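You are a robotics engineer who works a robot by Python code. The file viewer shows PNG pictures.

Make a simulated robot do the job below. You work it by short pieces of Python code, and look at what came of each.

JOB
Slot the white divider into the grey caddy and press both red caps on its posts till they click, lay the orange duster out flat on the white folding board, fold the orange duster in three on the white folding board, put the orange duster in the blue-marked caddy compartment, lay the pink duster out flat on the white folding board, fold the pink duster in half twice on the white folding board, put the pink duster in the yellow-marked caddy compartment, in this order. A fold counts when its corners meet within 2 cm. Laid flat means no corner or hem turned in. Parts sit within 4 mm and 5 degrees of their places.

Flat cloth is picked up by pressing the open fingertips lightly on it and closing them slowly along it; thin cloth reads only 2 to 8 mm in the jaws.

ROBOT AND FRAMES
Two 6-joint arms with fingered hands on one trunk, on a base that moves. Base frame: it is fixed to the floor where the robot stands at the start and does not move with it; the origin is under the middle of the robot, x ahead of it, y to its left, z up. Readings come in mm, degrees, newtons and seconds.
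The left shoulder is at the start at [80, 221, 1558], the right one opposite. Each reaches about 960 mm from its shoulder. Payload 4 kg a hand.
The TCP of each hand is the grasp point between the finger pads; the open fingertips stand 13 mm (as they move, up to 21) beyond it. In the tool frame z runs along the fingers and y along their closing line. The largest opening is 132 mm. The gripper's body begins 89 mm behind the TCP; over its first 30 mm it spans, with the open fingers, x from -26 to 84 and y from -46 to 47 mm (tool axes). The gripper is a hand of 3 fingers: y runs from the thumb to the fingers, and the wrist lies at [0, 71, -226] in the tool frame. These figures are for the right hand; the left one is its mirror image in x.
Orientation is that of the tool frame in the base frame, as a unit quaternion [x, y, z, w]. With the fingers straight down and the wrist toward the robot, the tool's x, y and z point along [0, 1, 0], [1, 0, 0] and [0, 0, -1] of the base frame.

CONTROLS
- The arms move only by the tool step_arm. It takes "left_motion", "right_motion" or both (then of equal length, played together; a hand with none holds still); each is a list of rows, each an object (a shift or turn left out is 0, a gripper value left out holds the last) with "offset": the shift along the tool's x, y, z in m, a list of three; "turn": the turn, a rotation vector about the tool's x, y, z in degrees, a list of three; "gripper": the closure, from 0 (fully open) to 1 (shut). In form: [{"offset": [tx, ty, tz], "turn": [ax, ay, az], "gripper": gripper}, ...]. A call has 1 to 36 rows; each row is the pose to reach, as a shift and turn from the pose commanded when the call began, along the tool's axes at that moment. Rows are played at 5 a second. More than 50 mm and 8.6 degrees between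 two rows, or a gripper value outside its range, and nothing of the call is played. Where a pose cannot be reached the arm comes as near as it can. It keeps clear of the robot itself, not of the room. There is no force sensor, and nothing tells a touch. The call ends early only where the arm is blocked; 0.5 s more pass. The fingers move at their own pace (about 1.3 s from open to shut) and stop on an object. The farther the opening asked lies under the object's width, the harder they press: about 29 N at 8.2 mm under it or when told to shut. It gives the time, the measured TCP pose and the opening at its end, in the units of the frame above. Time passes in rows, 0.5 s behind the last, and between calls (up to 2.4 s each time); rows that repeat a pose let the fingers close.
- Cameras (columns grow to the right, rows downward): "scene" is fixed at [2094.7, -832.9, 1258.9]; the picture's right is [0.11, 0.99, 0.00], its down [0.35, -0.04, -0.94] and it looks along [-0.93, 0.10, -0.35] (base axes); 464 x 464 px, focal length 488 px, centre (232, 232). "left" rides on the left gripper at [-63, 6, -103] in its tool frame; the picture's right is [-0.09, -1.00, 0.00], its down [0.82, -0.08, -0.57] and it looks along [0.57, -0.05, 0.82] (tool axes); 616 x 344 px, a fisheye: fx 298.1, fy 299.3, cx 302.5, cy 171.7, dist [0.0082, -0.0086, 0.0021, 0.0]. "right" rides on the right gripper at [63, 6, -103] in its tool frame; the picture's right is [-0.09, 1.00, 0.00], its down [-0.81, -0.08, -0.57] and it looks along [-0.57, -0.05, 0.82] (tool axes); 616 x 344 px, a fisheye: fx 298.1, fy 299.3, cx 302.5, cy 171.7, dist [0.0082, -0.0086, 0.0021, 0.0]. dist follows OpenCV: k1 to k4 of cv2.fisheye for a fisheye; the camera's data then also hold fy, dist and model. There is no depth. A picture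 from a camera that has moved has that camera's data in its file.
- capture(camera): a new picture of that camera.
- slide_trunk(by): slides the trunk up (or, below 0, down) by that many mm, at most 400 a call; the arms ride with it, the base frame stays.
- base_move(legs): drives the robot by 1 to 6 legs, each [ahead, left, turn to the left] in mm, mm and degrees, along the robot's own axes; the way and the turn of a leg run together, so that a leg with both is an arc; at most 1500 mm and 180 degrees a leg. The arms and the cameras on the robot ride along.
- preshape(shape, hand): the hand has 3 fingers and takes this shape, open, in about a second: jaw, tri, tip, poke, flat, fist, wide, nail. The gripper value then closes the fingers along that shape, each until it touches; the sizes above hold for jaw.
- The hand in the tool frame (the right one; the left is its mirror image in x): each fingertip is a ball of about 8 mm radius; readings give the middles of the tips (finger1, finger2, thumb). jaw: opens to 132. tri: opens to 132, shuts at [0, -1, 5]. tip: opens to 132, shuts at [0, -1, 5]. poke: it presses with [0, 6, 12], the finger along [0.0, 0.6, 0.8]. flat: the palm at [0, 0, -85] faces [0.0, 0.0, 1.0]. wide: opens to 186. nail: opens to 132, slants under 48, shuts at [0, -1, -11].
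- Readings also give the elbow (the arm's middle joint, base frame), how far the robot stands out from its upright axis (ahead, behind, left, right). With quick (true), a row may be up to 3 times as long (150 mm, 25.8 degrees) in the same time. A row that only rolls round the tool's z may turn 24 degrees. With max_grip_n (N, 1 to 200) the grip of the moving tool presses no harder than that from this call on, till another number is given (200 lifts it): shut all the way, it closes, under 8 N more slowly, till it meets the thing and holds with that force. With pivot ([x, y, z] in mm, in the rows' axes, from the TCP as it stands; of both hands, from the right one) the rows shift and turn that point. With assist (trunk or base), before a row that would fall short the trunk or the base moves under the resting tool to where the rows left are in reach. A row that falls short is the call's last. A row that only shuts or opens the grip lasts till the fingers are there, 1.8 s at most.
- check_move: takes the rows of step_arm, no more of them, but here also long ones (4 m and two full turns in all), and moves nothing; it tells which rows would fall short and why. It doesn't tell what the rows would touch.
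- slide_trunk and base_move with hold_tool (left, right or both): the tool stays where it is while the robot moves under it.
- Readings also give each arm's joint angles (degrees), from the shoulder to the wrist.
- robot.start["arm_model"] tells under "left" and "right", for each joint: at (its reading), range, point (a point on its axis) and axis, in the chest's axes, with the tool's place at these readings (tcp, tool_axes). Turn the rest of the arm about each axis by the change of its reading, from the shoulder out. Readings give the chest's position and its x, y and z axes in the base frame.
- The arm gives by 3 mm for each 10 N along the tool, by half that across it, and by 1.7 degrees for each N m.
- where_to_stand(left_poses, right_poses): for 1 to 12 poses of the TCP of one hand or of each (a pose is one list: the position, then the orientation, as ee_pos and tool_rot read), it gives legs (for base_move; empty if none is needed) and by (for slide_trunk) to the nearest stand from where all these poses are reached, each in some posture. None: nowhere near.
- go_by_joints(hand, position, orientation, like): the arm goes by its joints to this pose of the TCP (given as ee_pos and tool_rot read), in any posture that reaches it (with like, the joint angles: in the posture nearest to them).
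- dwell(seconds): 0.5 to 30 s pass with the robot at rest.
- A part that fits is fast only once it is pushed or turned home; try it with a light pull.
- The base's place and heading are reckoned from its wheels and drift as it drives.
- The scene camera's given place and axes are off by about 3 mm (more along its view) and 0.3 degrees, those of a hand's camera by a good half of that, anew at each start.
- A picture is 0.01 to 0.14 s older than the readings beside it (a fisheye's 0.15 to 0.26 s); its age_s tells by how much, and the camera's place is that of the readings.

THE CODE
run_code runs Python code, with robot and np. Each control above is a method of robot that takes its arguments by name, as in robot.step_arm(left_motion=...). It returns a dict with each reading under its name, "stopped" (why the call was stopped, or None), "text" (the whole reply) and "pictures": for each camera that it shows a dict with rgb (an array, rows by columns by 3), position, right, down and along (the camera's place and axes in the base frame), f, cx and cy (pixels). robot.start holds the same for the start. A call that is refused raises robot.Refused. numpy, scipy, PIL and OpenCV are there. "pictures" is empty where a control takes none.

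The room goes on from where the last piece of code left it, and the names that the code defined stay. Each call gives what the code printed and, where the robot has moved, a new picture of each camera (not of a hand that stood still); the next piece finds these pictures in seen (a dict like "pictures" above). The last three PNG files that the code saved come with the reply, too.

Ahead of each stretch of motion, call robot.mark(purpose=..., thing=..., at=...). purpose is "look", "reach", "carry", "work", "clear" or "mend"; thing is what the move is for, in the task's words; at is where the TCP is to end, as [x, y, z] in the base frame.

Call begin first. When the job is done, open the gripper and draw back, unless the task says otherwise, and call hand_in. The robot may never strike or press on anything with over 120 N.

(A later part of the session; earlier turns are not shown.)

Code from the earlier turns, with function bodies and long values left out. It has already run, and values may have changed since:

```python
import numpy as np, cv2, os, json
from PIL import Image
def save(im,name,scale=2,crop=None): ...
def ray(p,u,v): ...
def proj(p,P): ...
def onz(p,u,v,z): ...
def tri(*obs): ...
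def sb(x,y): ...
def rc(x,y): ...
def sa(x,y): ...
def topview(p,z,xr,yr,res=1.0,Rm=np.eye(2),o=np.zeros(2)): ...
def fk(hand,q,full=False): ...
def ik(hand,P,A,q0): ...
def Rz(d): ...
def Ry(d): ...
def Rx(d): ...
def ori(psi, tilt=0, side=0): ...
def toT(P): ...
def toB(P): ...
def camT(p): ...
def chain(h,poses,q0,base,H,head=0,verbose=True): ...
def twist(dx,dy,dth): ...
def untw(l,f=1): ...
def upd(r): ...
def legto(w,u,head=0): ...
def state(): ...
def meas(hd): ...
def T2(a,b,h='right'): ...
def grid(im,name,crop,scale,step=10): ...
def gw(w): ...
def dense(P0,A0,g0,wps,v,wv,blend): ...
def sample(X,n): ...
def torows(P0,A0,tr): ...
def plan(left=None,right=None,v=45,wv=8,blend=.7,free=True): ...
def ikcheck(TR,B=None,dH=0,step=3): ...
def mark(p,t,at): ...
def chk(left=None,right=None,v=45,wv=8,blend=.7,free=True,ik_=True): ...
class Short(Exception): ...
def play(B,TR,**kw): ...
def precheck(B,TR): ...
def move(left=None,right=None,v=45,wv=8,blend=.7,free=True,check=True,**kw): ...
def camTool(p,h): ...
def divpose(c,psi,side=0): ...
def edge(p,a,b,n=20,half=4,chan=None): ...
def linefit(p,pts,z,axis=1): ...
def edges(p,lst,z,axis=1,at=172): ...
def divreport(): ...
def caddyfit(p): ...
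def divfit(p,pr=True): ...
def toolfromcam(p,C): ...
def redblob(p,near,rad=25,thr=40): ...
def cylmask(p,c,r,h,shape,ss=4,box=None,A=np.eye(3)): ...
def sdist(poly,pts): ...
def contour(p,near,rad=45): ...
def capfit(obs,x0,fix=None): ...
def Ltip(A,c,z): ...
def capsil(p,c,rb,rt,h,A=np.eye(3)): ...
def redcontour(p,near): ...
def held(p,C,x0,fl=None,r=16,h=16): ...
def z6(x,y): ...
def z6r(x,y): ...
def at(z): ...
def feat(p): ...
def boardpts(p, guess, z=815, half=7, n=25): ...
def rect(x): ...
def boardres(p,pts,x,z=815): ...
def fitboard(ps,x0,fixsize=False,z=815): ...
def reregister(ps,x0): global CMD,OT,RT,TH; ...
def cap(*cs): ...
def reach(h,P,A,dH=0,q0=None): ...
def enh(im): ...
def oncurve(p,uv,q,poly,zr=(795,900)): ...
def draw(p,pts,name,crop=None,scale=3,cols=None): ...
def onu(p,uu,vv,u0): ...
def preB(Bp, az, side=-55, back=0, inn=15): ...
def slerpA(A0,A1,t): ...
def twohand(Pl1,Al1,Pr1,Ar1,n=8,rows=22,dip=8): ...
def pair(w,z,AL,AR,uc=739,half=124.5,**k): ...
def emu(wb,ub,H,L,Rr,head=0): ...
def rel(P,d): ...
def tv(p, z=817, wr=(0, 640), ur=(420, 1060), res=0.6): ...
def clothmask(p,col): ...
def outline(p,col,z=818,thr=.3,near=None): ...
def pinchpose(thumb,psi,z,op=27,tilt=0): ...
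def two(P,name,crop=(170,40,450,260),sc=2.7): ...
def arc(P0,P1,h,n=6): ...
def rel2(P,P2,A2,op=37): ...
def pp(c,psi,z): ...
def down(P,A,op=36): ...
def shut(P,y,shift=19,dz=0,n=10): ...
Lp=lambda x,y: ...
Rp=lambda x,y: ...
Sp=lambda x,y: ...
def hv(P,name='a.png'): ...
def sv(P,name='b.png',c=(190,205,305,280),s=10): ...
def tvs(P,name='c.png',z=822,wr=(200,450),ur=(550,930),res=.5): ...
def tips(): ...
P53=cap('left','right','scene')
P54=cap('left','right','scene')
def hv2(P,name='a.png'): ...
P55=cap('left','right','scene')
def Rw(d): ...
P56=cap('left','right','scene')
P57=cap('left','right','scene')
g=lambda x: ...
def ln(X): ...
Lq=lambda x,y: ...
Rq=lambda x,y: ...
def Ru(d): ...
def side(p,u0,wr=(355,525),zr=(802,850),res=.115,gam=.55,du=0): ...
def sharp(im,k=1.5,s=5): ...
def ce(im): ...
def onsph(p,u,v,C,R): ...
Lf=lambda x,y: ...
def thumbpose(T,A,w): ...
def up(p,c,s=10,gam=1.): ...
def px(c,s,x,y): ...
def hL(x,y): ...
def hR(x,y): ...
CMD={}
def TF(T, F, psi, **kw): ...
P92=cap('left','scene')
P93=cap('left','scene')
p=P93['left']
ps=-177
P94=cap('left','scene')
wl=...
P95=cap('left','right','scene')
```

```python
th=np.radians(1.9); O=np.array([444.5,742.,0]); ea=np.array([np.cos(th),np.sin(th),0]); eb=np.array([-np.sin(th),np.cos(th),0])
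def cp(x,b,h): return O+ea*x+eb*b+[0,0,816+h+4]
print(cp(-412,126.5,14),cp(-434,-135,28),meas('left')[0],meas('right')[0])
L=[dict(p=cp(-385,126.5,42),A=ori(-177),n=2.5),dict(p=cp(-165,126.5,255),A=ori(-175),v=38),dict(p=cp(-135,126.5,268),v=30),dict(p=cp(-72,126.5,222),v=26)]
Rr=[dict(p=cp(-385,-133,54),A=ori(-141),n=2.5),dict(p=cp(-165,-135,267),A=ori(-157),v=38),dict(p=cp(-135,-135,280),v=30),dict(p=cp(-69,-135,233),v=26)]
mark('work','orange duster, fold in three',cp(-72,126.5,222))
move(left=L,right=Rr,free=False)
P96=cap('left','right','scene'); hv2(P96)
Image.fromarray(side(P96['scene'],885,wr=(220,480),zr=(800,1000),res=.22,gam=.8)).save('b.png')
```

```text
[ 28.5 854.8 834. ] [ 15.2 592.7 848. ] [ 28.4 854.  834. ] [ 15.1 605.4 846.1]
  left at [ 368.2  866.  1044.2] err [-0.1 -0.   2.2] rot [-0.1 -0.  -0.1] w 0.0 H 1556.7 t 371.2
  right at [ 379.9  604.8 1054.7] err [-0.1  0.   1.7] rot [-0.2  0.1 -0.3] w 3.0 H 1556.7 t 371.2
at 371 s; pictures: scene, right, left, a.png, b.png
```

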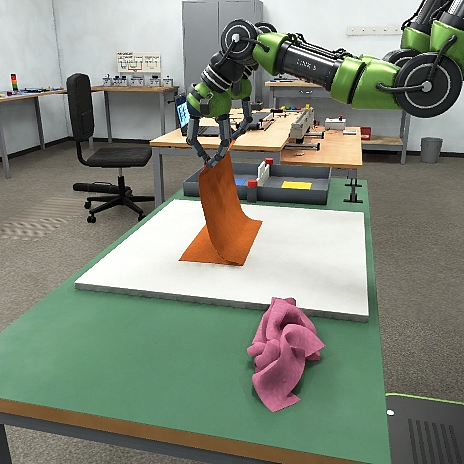

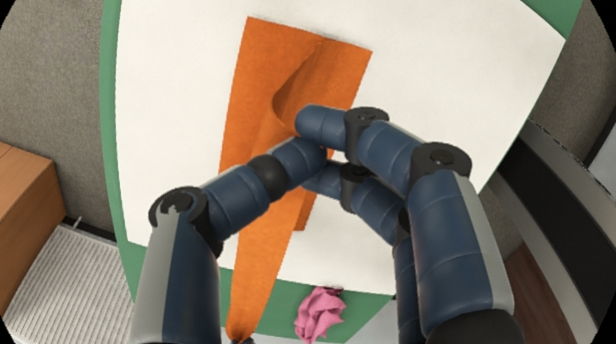

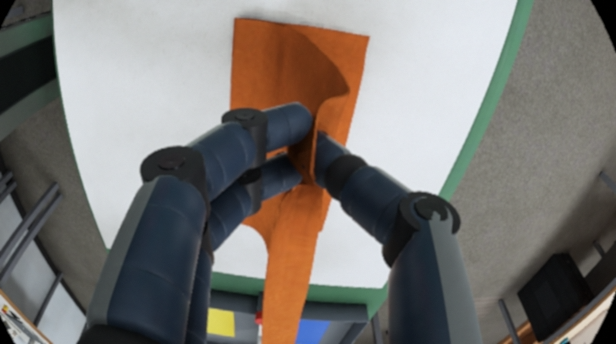

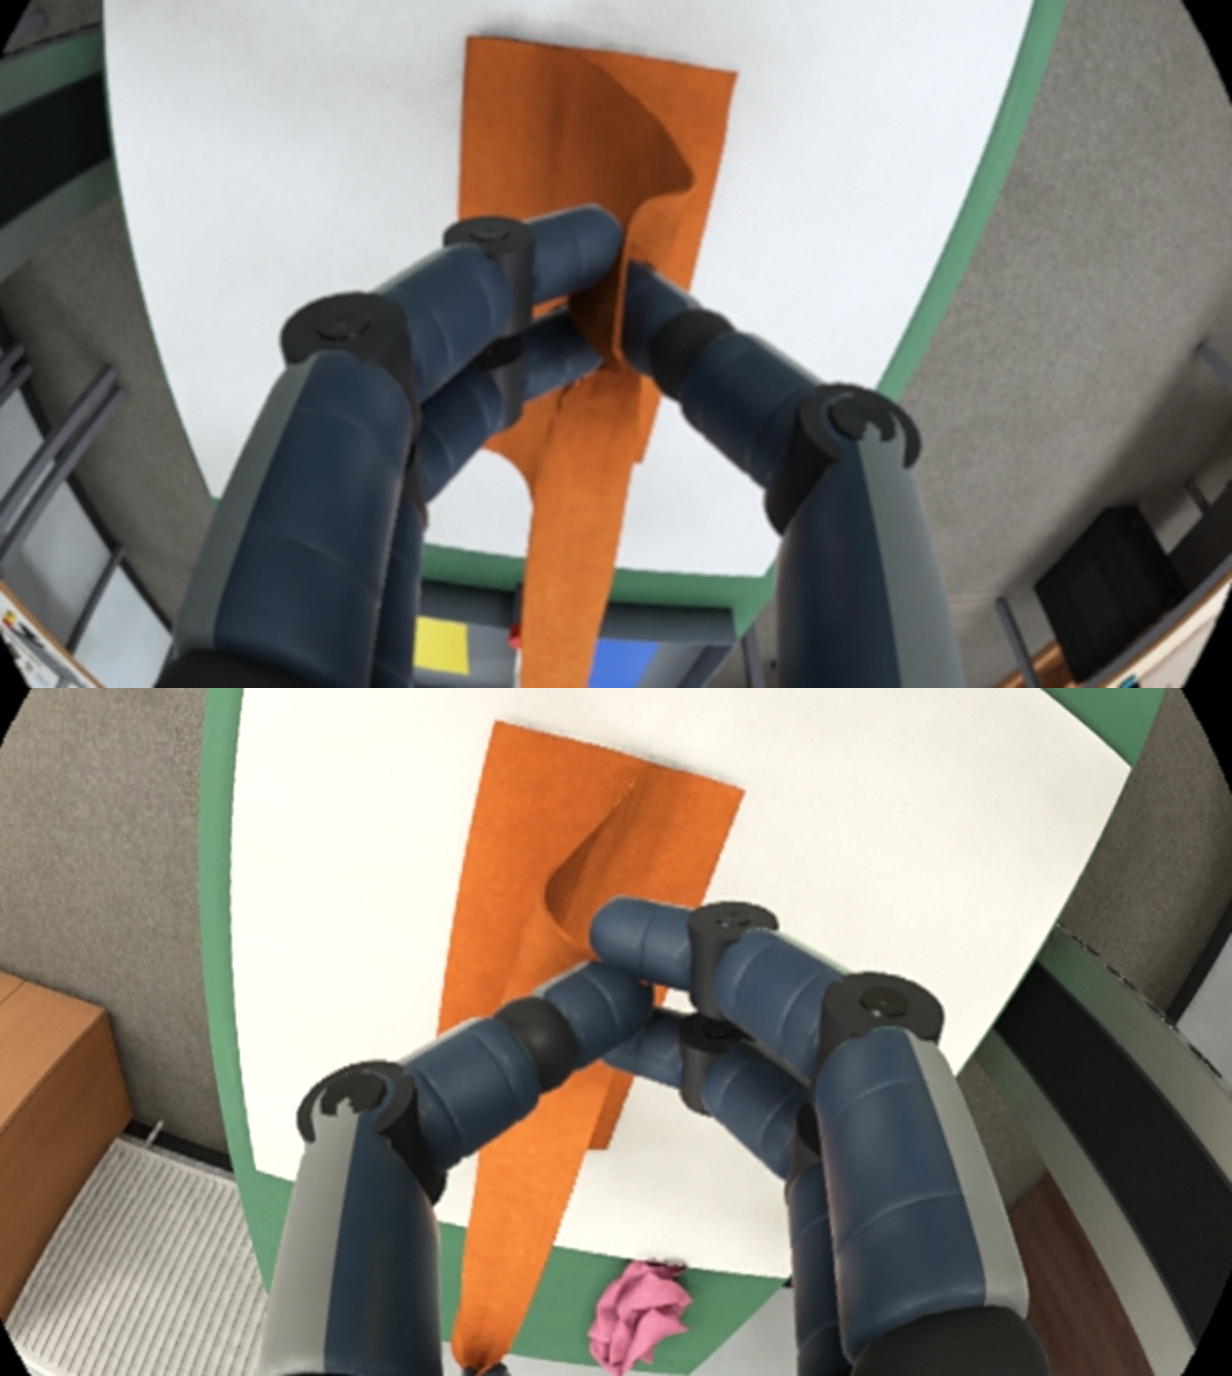

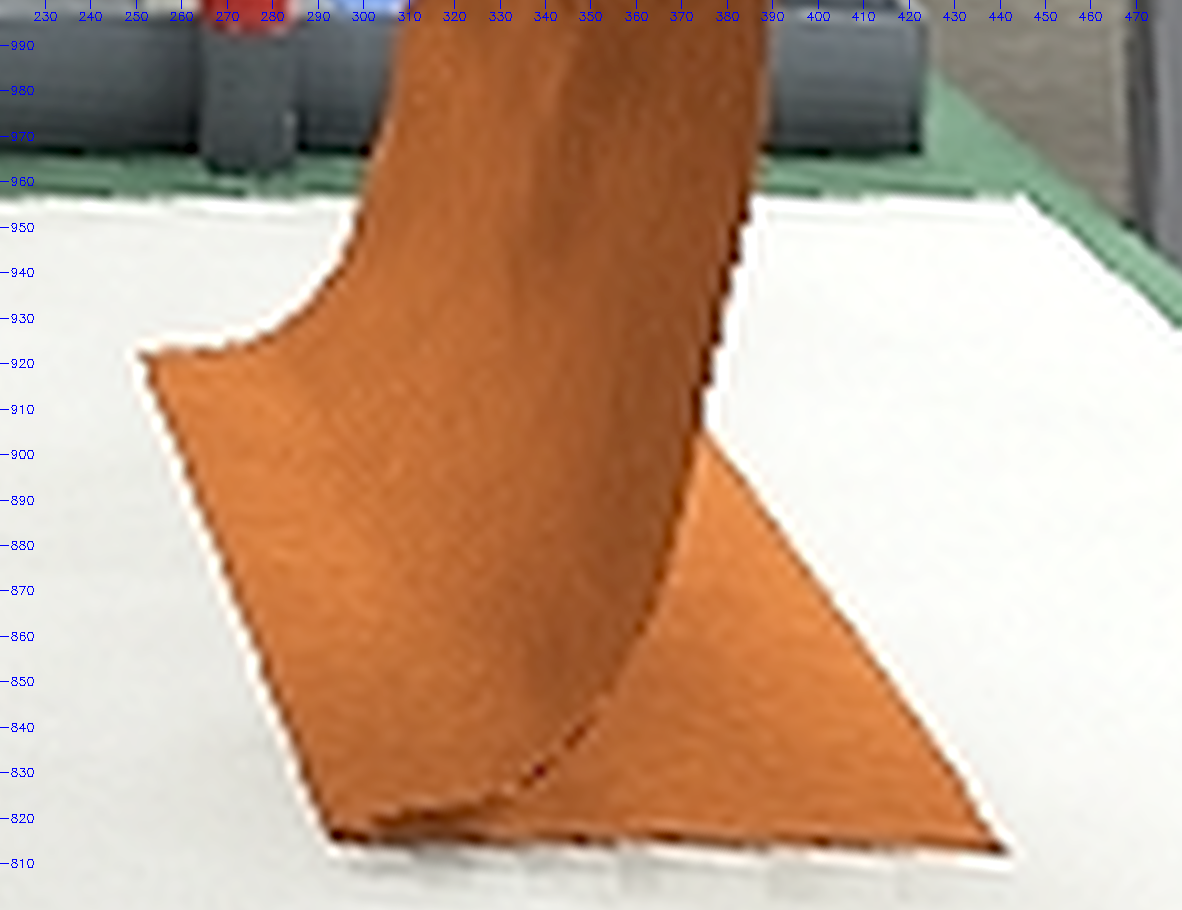

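```python
L=[dict(p=cp(16,126.5,126),A=ori(-177),v=30),dict(p=cp(-10,126.5,118),v=20),dict(p=cp(-72,126.5,88),v=24)]
Rr=[dict(p=cp(17,-135,138),A=ori(-158),v=30),dict(p=cp(-12,-135,130),v=20),dict(p=cp(-79,-135,96),v=24)]
move(left=L,right=Rr,free=False,blend=.5)
P97=cap('left','right','scene'); hv2(P97)
Image.fromarray(side(P97['scene'],885,wr=(240,500),zr=(800,960),res=.22,gam=.8)).save('b.png')
tvs(P97,'c.png',z=819,wr=(250,490),ur=(550,930),res=.45)
```

```text
left at [369.4 865.2 908.5] err [ 1.  -0.9  0.5] rot [ 0.  -0.1 -0. ] w 0.0 H 1556.7 t 374.3
  right at [369.4 603.4 915.1] err [-0.7 -1.1 -0.9] rot [ 0.  -0.1  0.1] w 3.0 H 1556.7 t 374.3
at 375 s; pictures: scene, right, left, a.png, b.png, c.png
```

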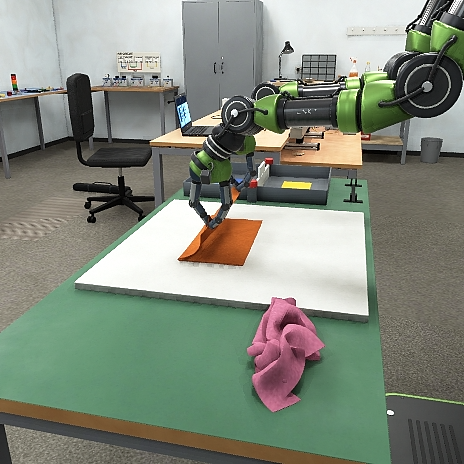

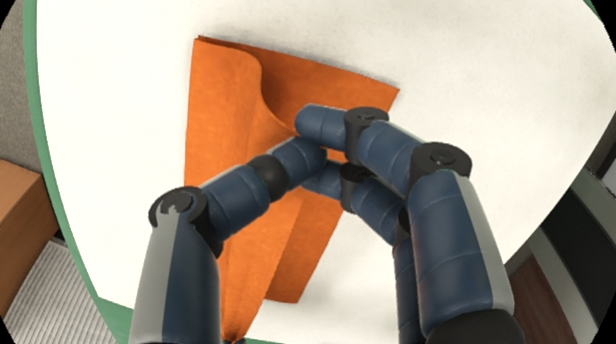

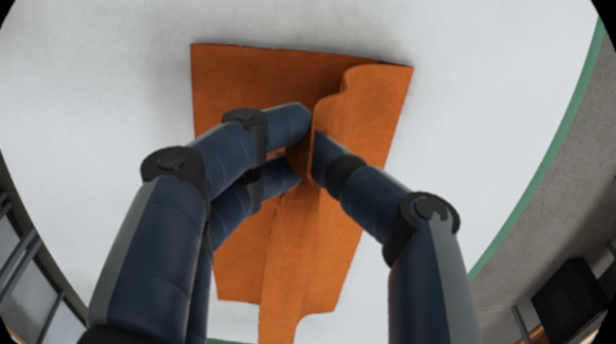

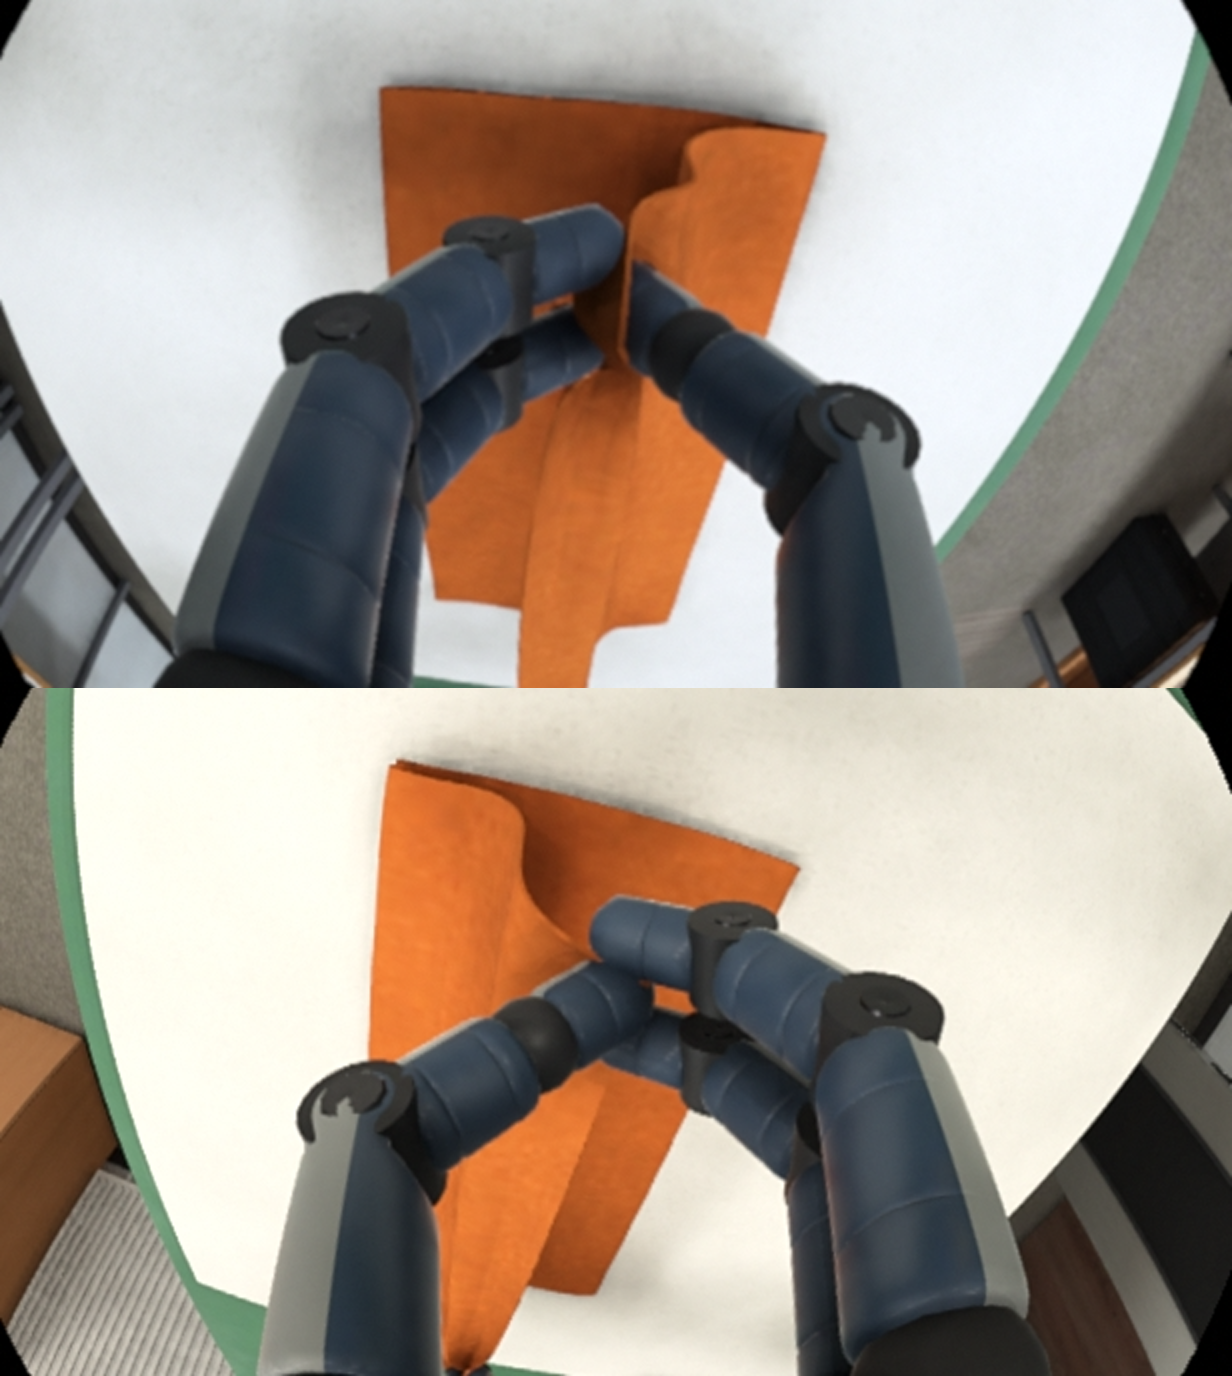

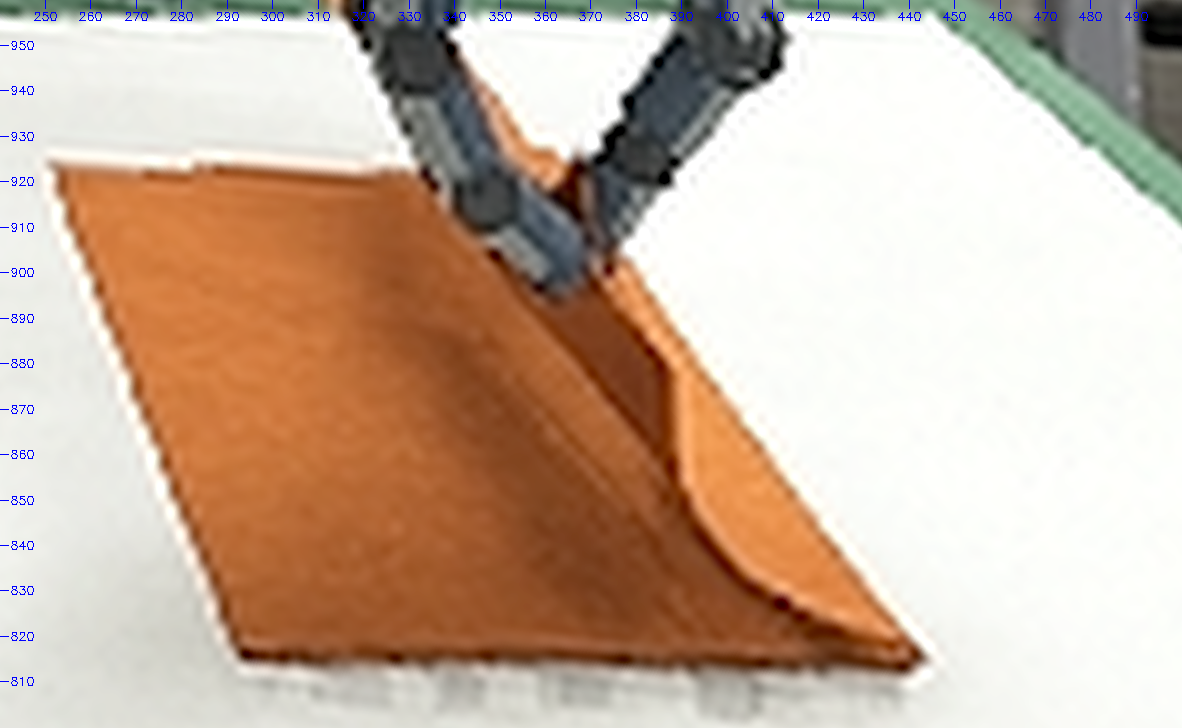

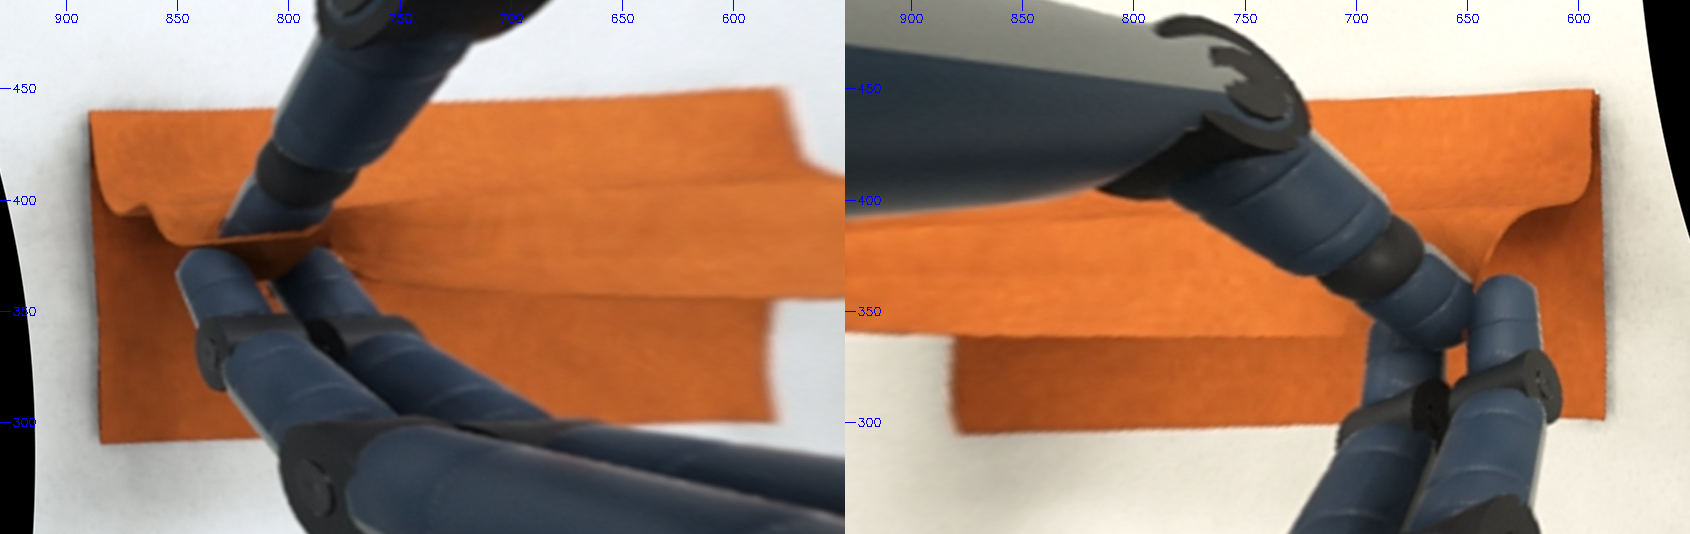

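```python
L=[dict(p=cp(-104,127,54),v=20),dict(p=cp(-119,127,19),v=12)]
Rr=[dict(p=cp(-118,-136,58),v=20),dict(p=cp(-137,-136,18),v=12)]
move(left=L,right=Rr,free=False,blend=.5)
P98=cap('left','right','scene'); hv(P98)
Image.fromarray(side(P98['scene'],885,wr=(260,470),zr=(800,900),res=.18,gam=.8)).save('b.png')
tvs(P98,'c.png',z=820,wr=(250,490),ur=(550,930),res=.45)
```

```text
left at [322.  862.5 839.2] err [ 0.7 -2.5  0.2] rot [-0.1 -0.1 -0. ] w 0.0 H 1556.7 t 376.9
  right at [312.2 600.8 837. ] err [ 0.1 -0.7 -1. ] rot [ 0.   0.  -0.4] w 3.0 H 1556.7 t 376.9
at 377 s; pictures: scene, right, left, a.png, b.png, c.png
```

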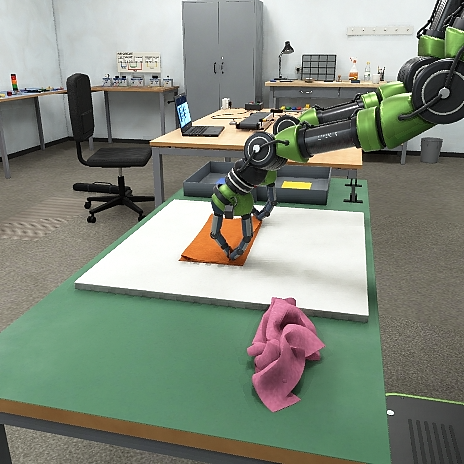

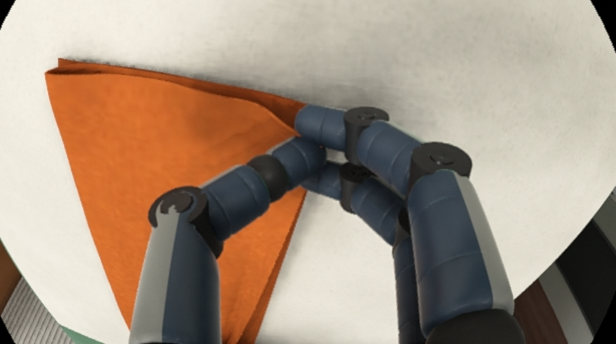

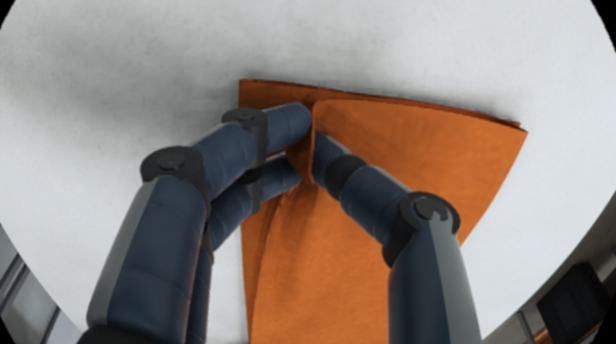

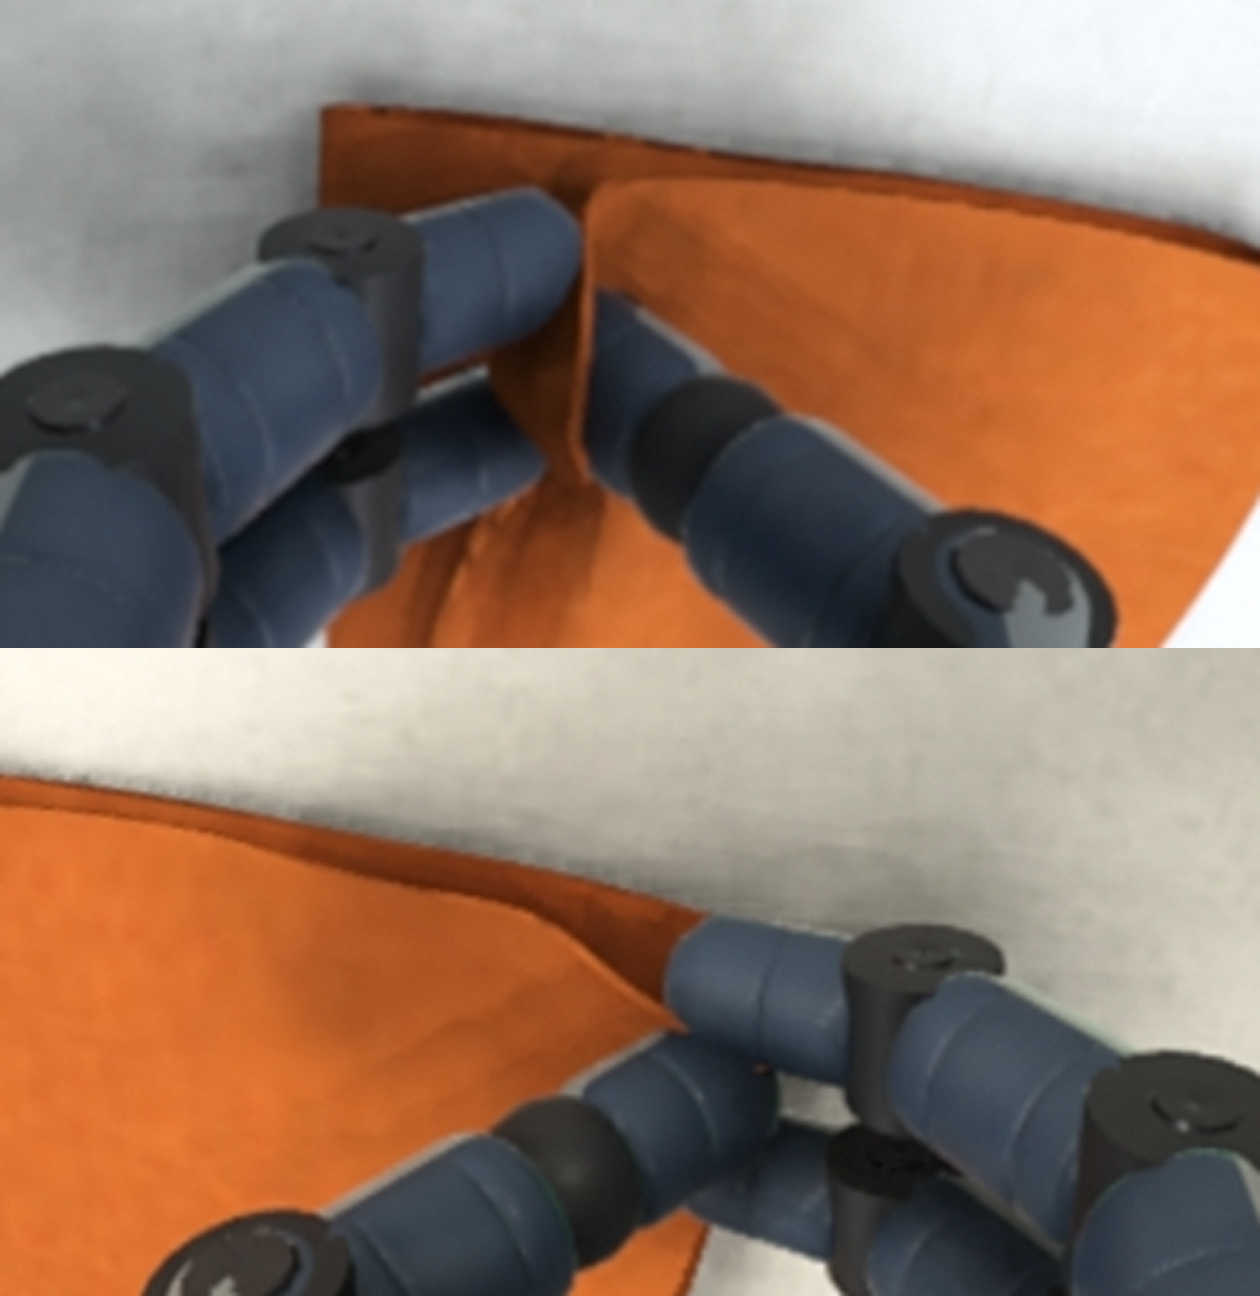

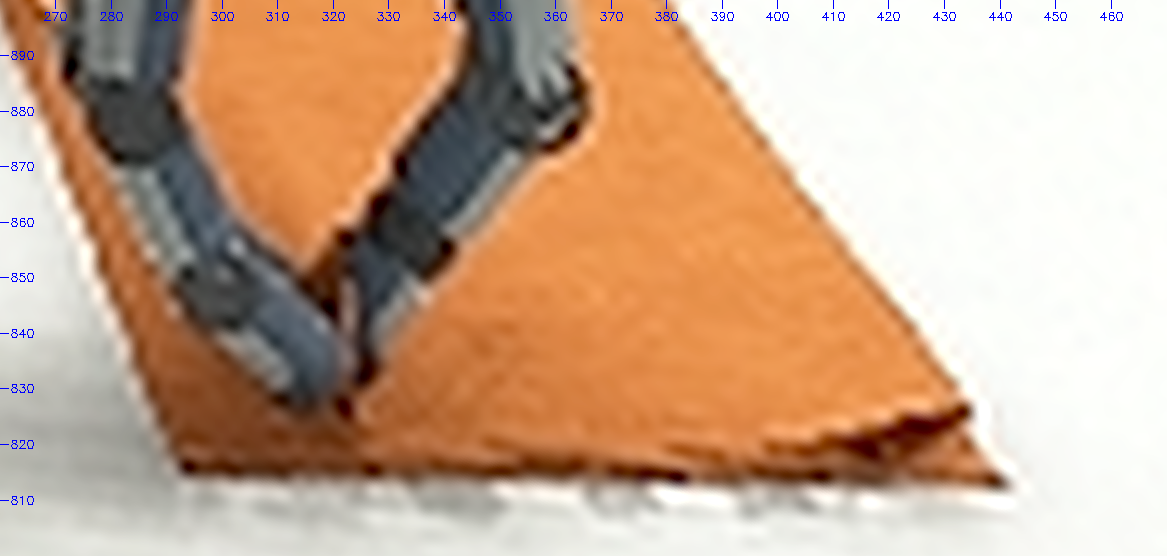

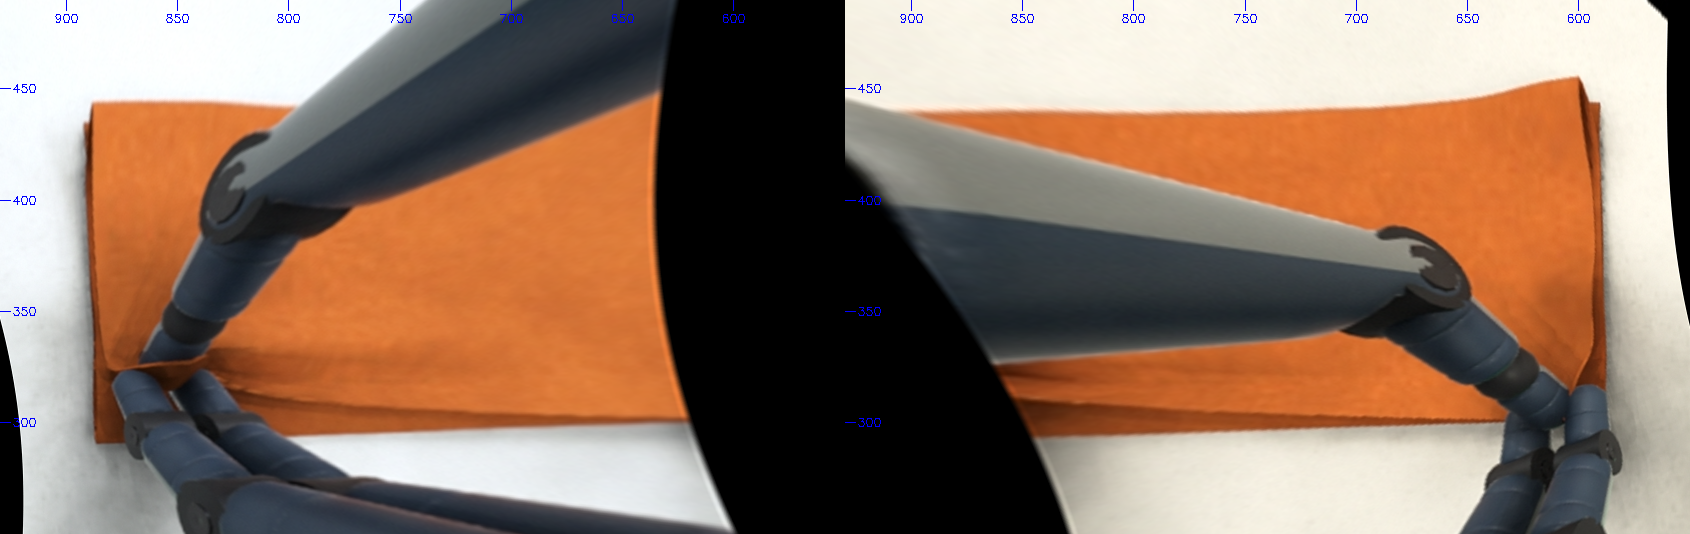

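```python
Pl,Al=CMD['left']; Pr,Ar=CMD['right']
mark('clear','orange duster, folded',Pl+[-16,0,30])
move(left=[dict(p=Pl+[4,1,-1],n=1.2),dict(p=Pl+[-2,1,-1],g=gw(10),n=2),dict(p=Pl+[-18,1,0],g=gw(34),n=4),dict(p=Pl+[-22,-4,28],n=3)],
     right=[dict(p=Pr+[5,-1,-1],n=1.2),dict(p=Pr+[1,-2,-1],g=gw(10),n=2),dict(p=Pr+[-12,-4,0],g=gw(34),n=4),dict(p=Pr+[-12,8,28],n=3)],free=False,blend=.3)
P99=cap('left','right','scene'); hv2(P99)
Image.fromarray(np.vstack([side(P99['scene'],885,wr=(260,470),zr=(800,880),res=.18,gam=.8)])).save('b.png')
tvs(P99,'c.png',z=820,wr=(250,490),ur=(550,930),res=.45)
```

```text
left at [298.4 861.  868.1] err [-0.9 -0.   1.1] rot [ 0.1 -0.1 -0. ] w 33.0 H 1557.0 t 380.4
  right at [299.9 609.4 865.3] err [-0.2 -0.1 -0.7] rot [-0.1 -0.  -0.4] w 33.0 H 1557.0 t 380.4
at 380 s; pictures: scene, right, left, a.png, b.png, c.png
```

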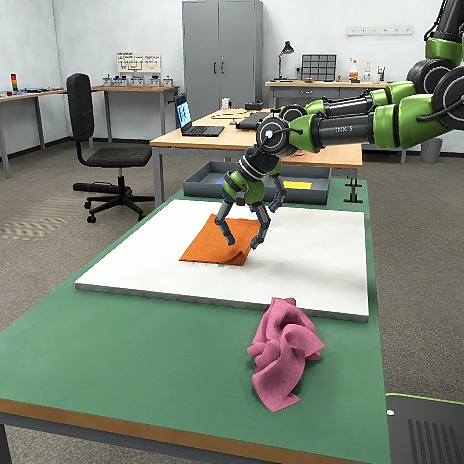

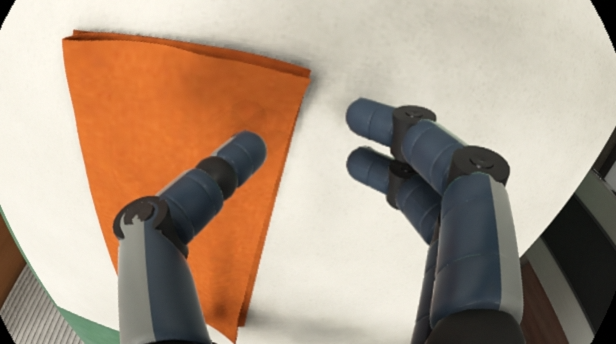

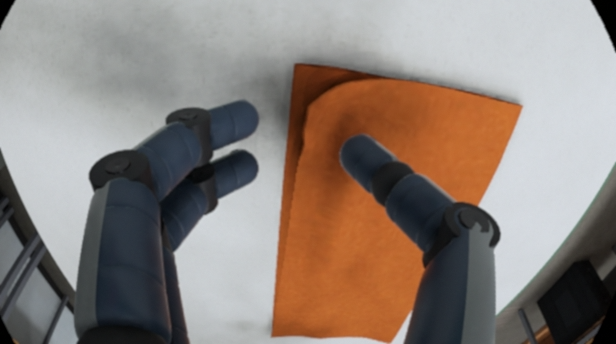

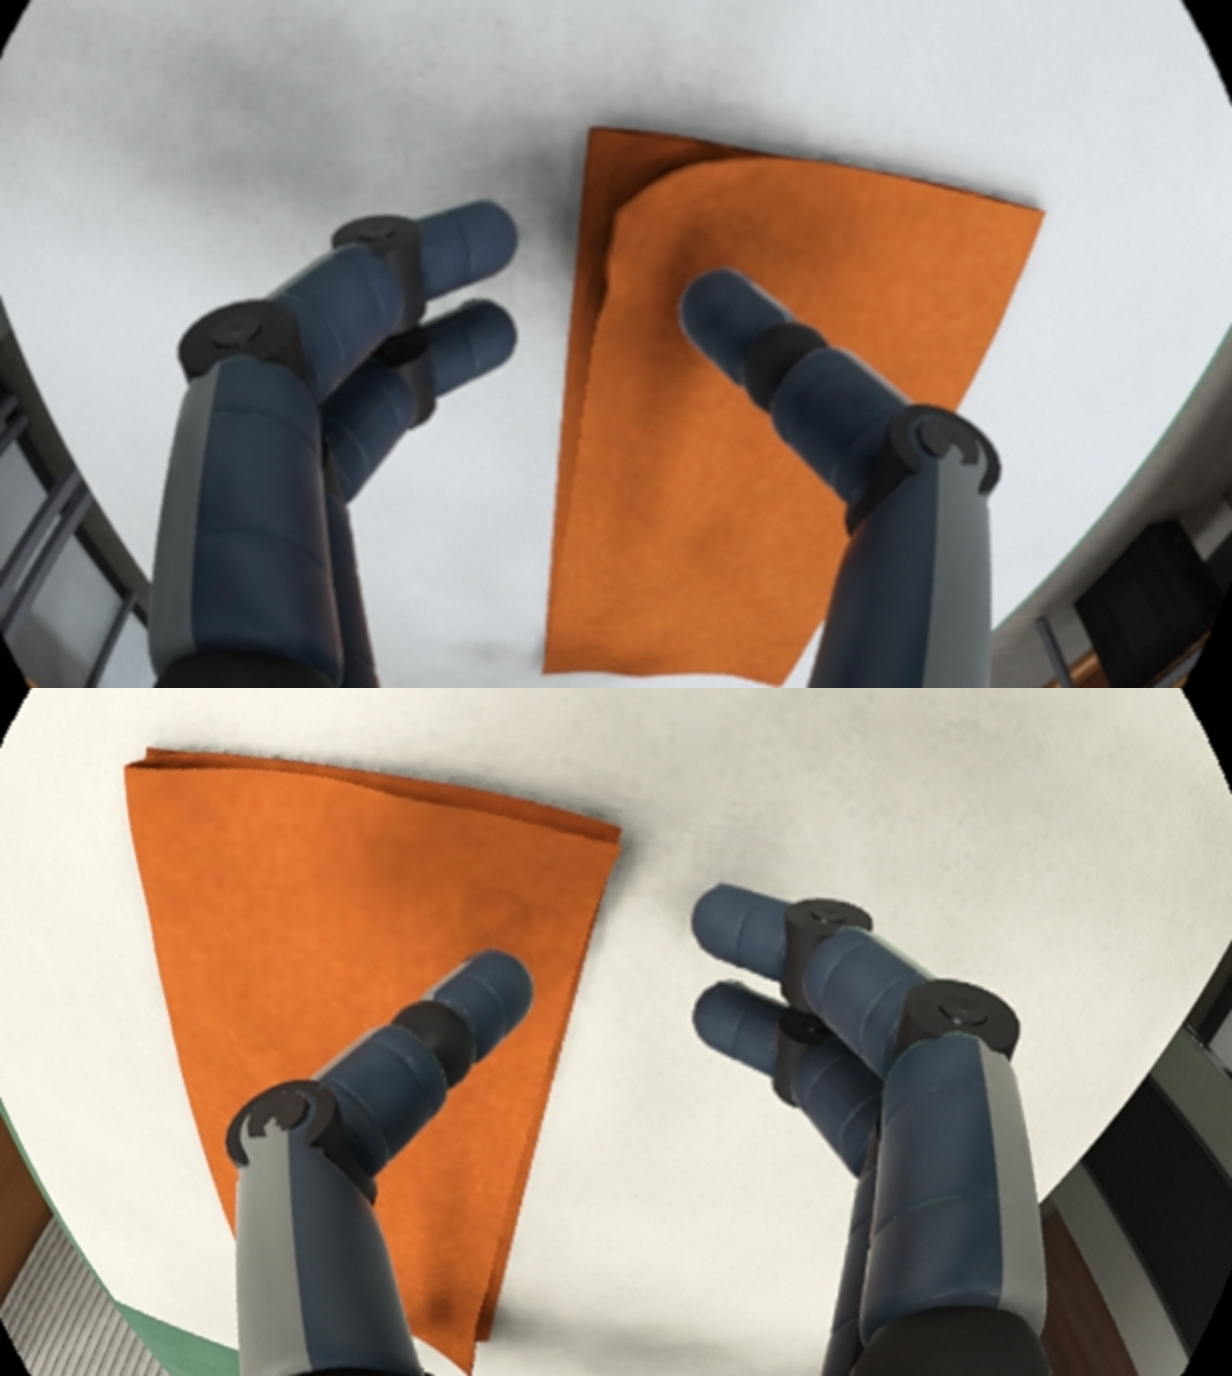

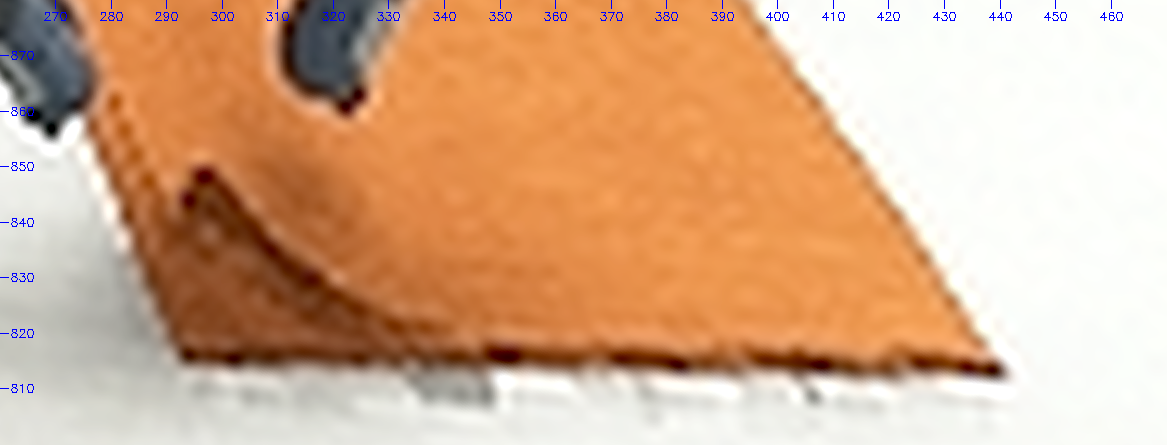

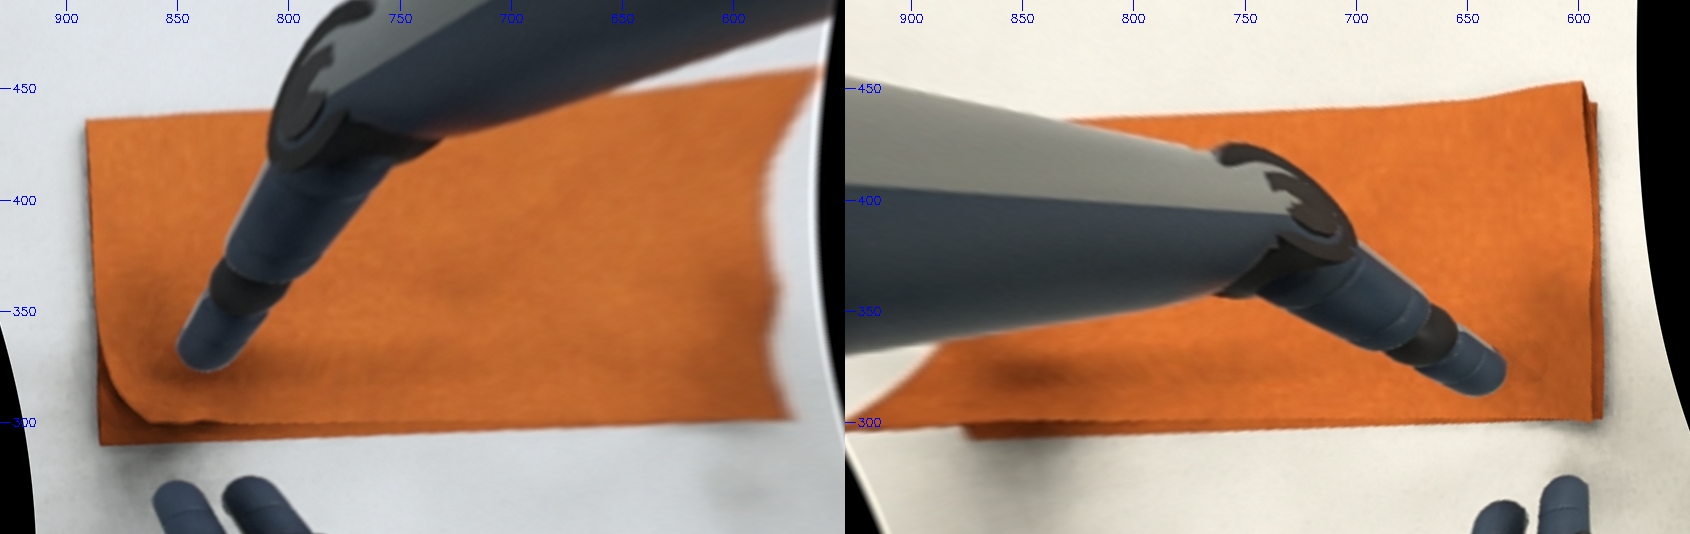

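```python
A=ori(-177); 
mark('work','orange duster, smooth the corner',thumbpose([300,872,831],A,34))
move(left=[dict(p=thumbpose([330,869,838],A,34),v=12),dict(p=thumbpose([324,870,833.5],A,34),v=5),dict(p=thumbpose([303,872,831.5],A,34),v=6),dict(p=thumbpose([302,872,830],A,34),n=1),dict(n=2),dict(p=thumbpose([306,868,860],A,34),v=12)],free=False,blend=.3)
P100=cap('left','right','scene'); hv2(P100)
Image.fromarray(np.vstack([side(P100['scene'],885,wr=(260,470),zr=(800,880),res=.18,gam=.8)])).save('b.png')
ims=[]
for Pq in (P53,P54,P55,P56,P57):
    ims.append(np.hstack([Pq[h]['rgb'] if h in Pq else np.zeros((344,616,3),np.uint8) for h in('left','right')]))
Image.fromarray(np.vstack(ims)).save('c.png')
```

```text
left at [279.2 866.2 864.6] err [-0.6 -0.5  0.3] rot [ 0.1 -0.1 -0. ] w 33.0 H 1557.0 t 383.7
at 384 s; pictures: scene, left, a.png, b.png, c.png
```

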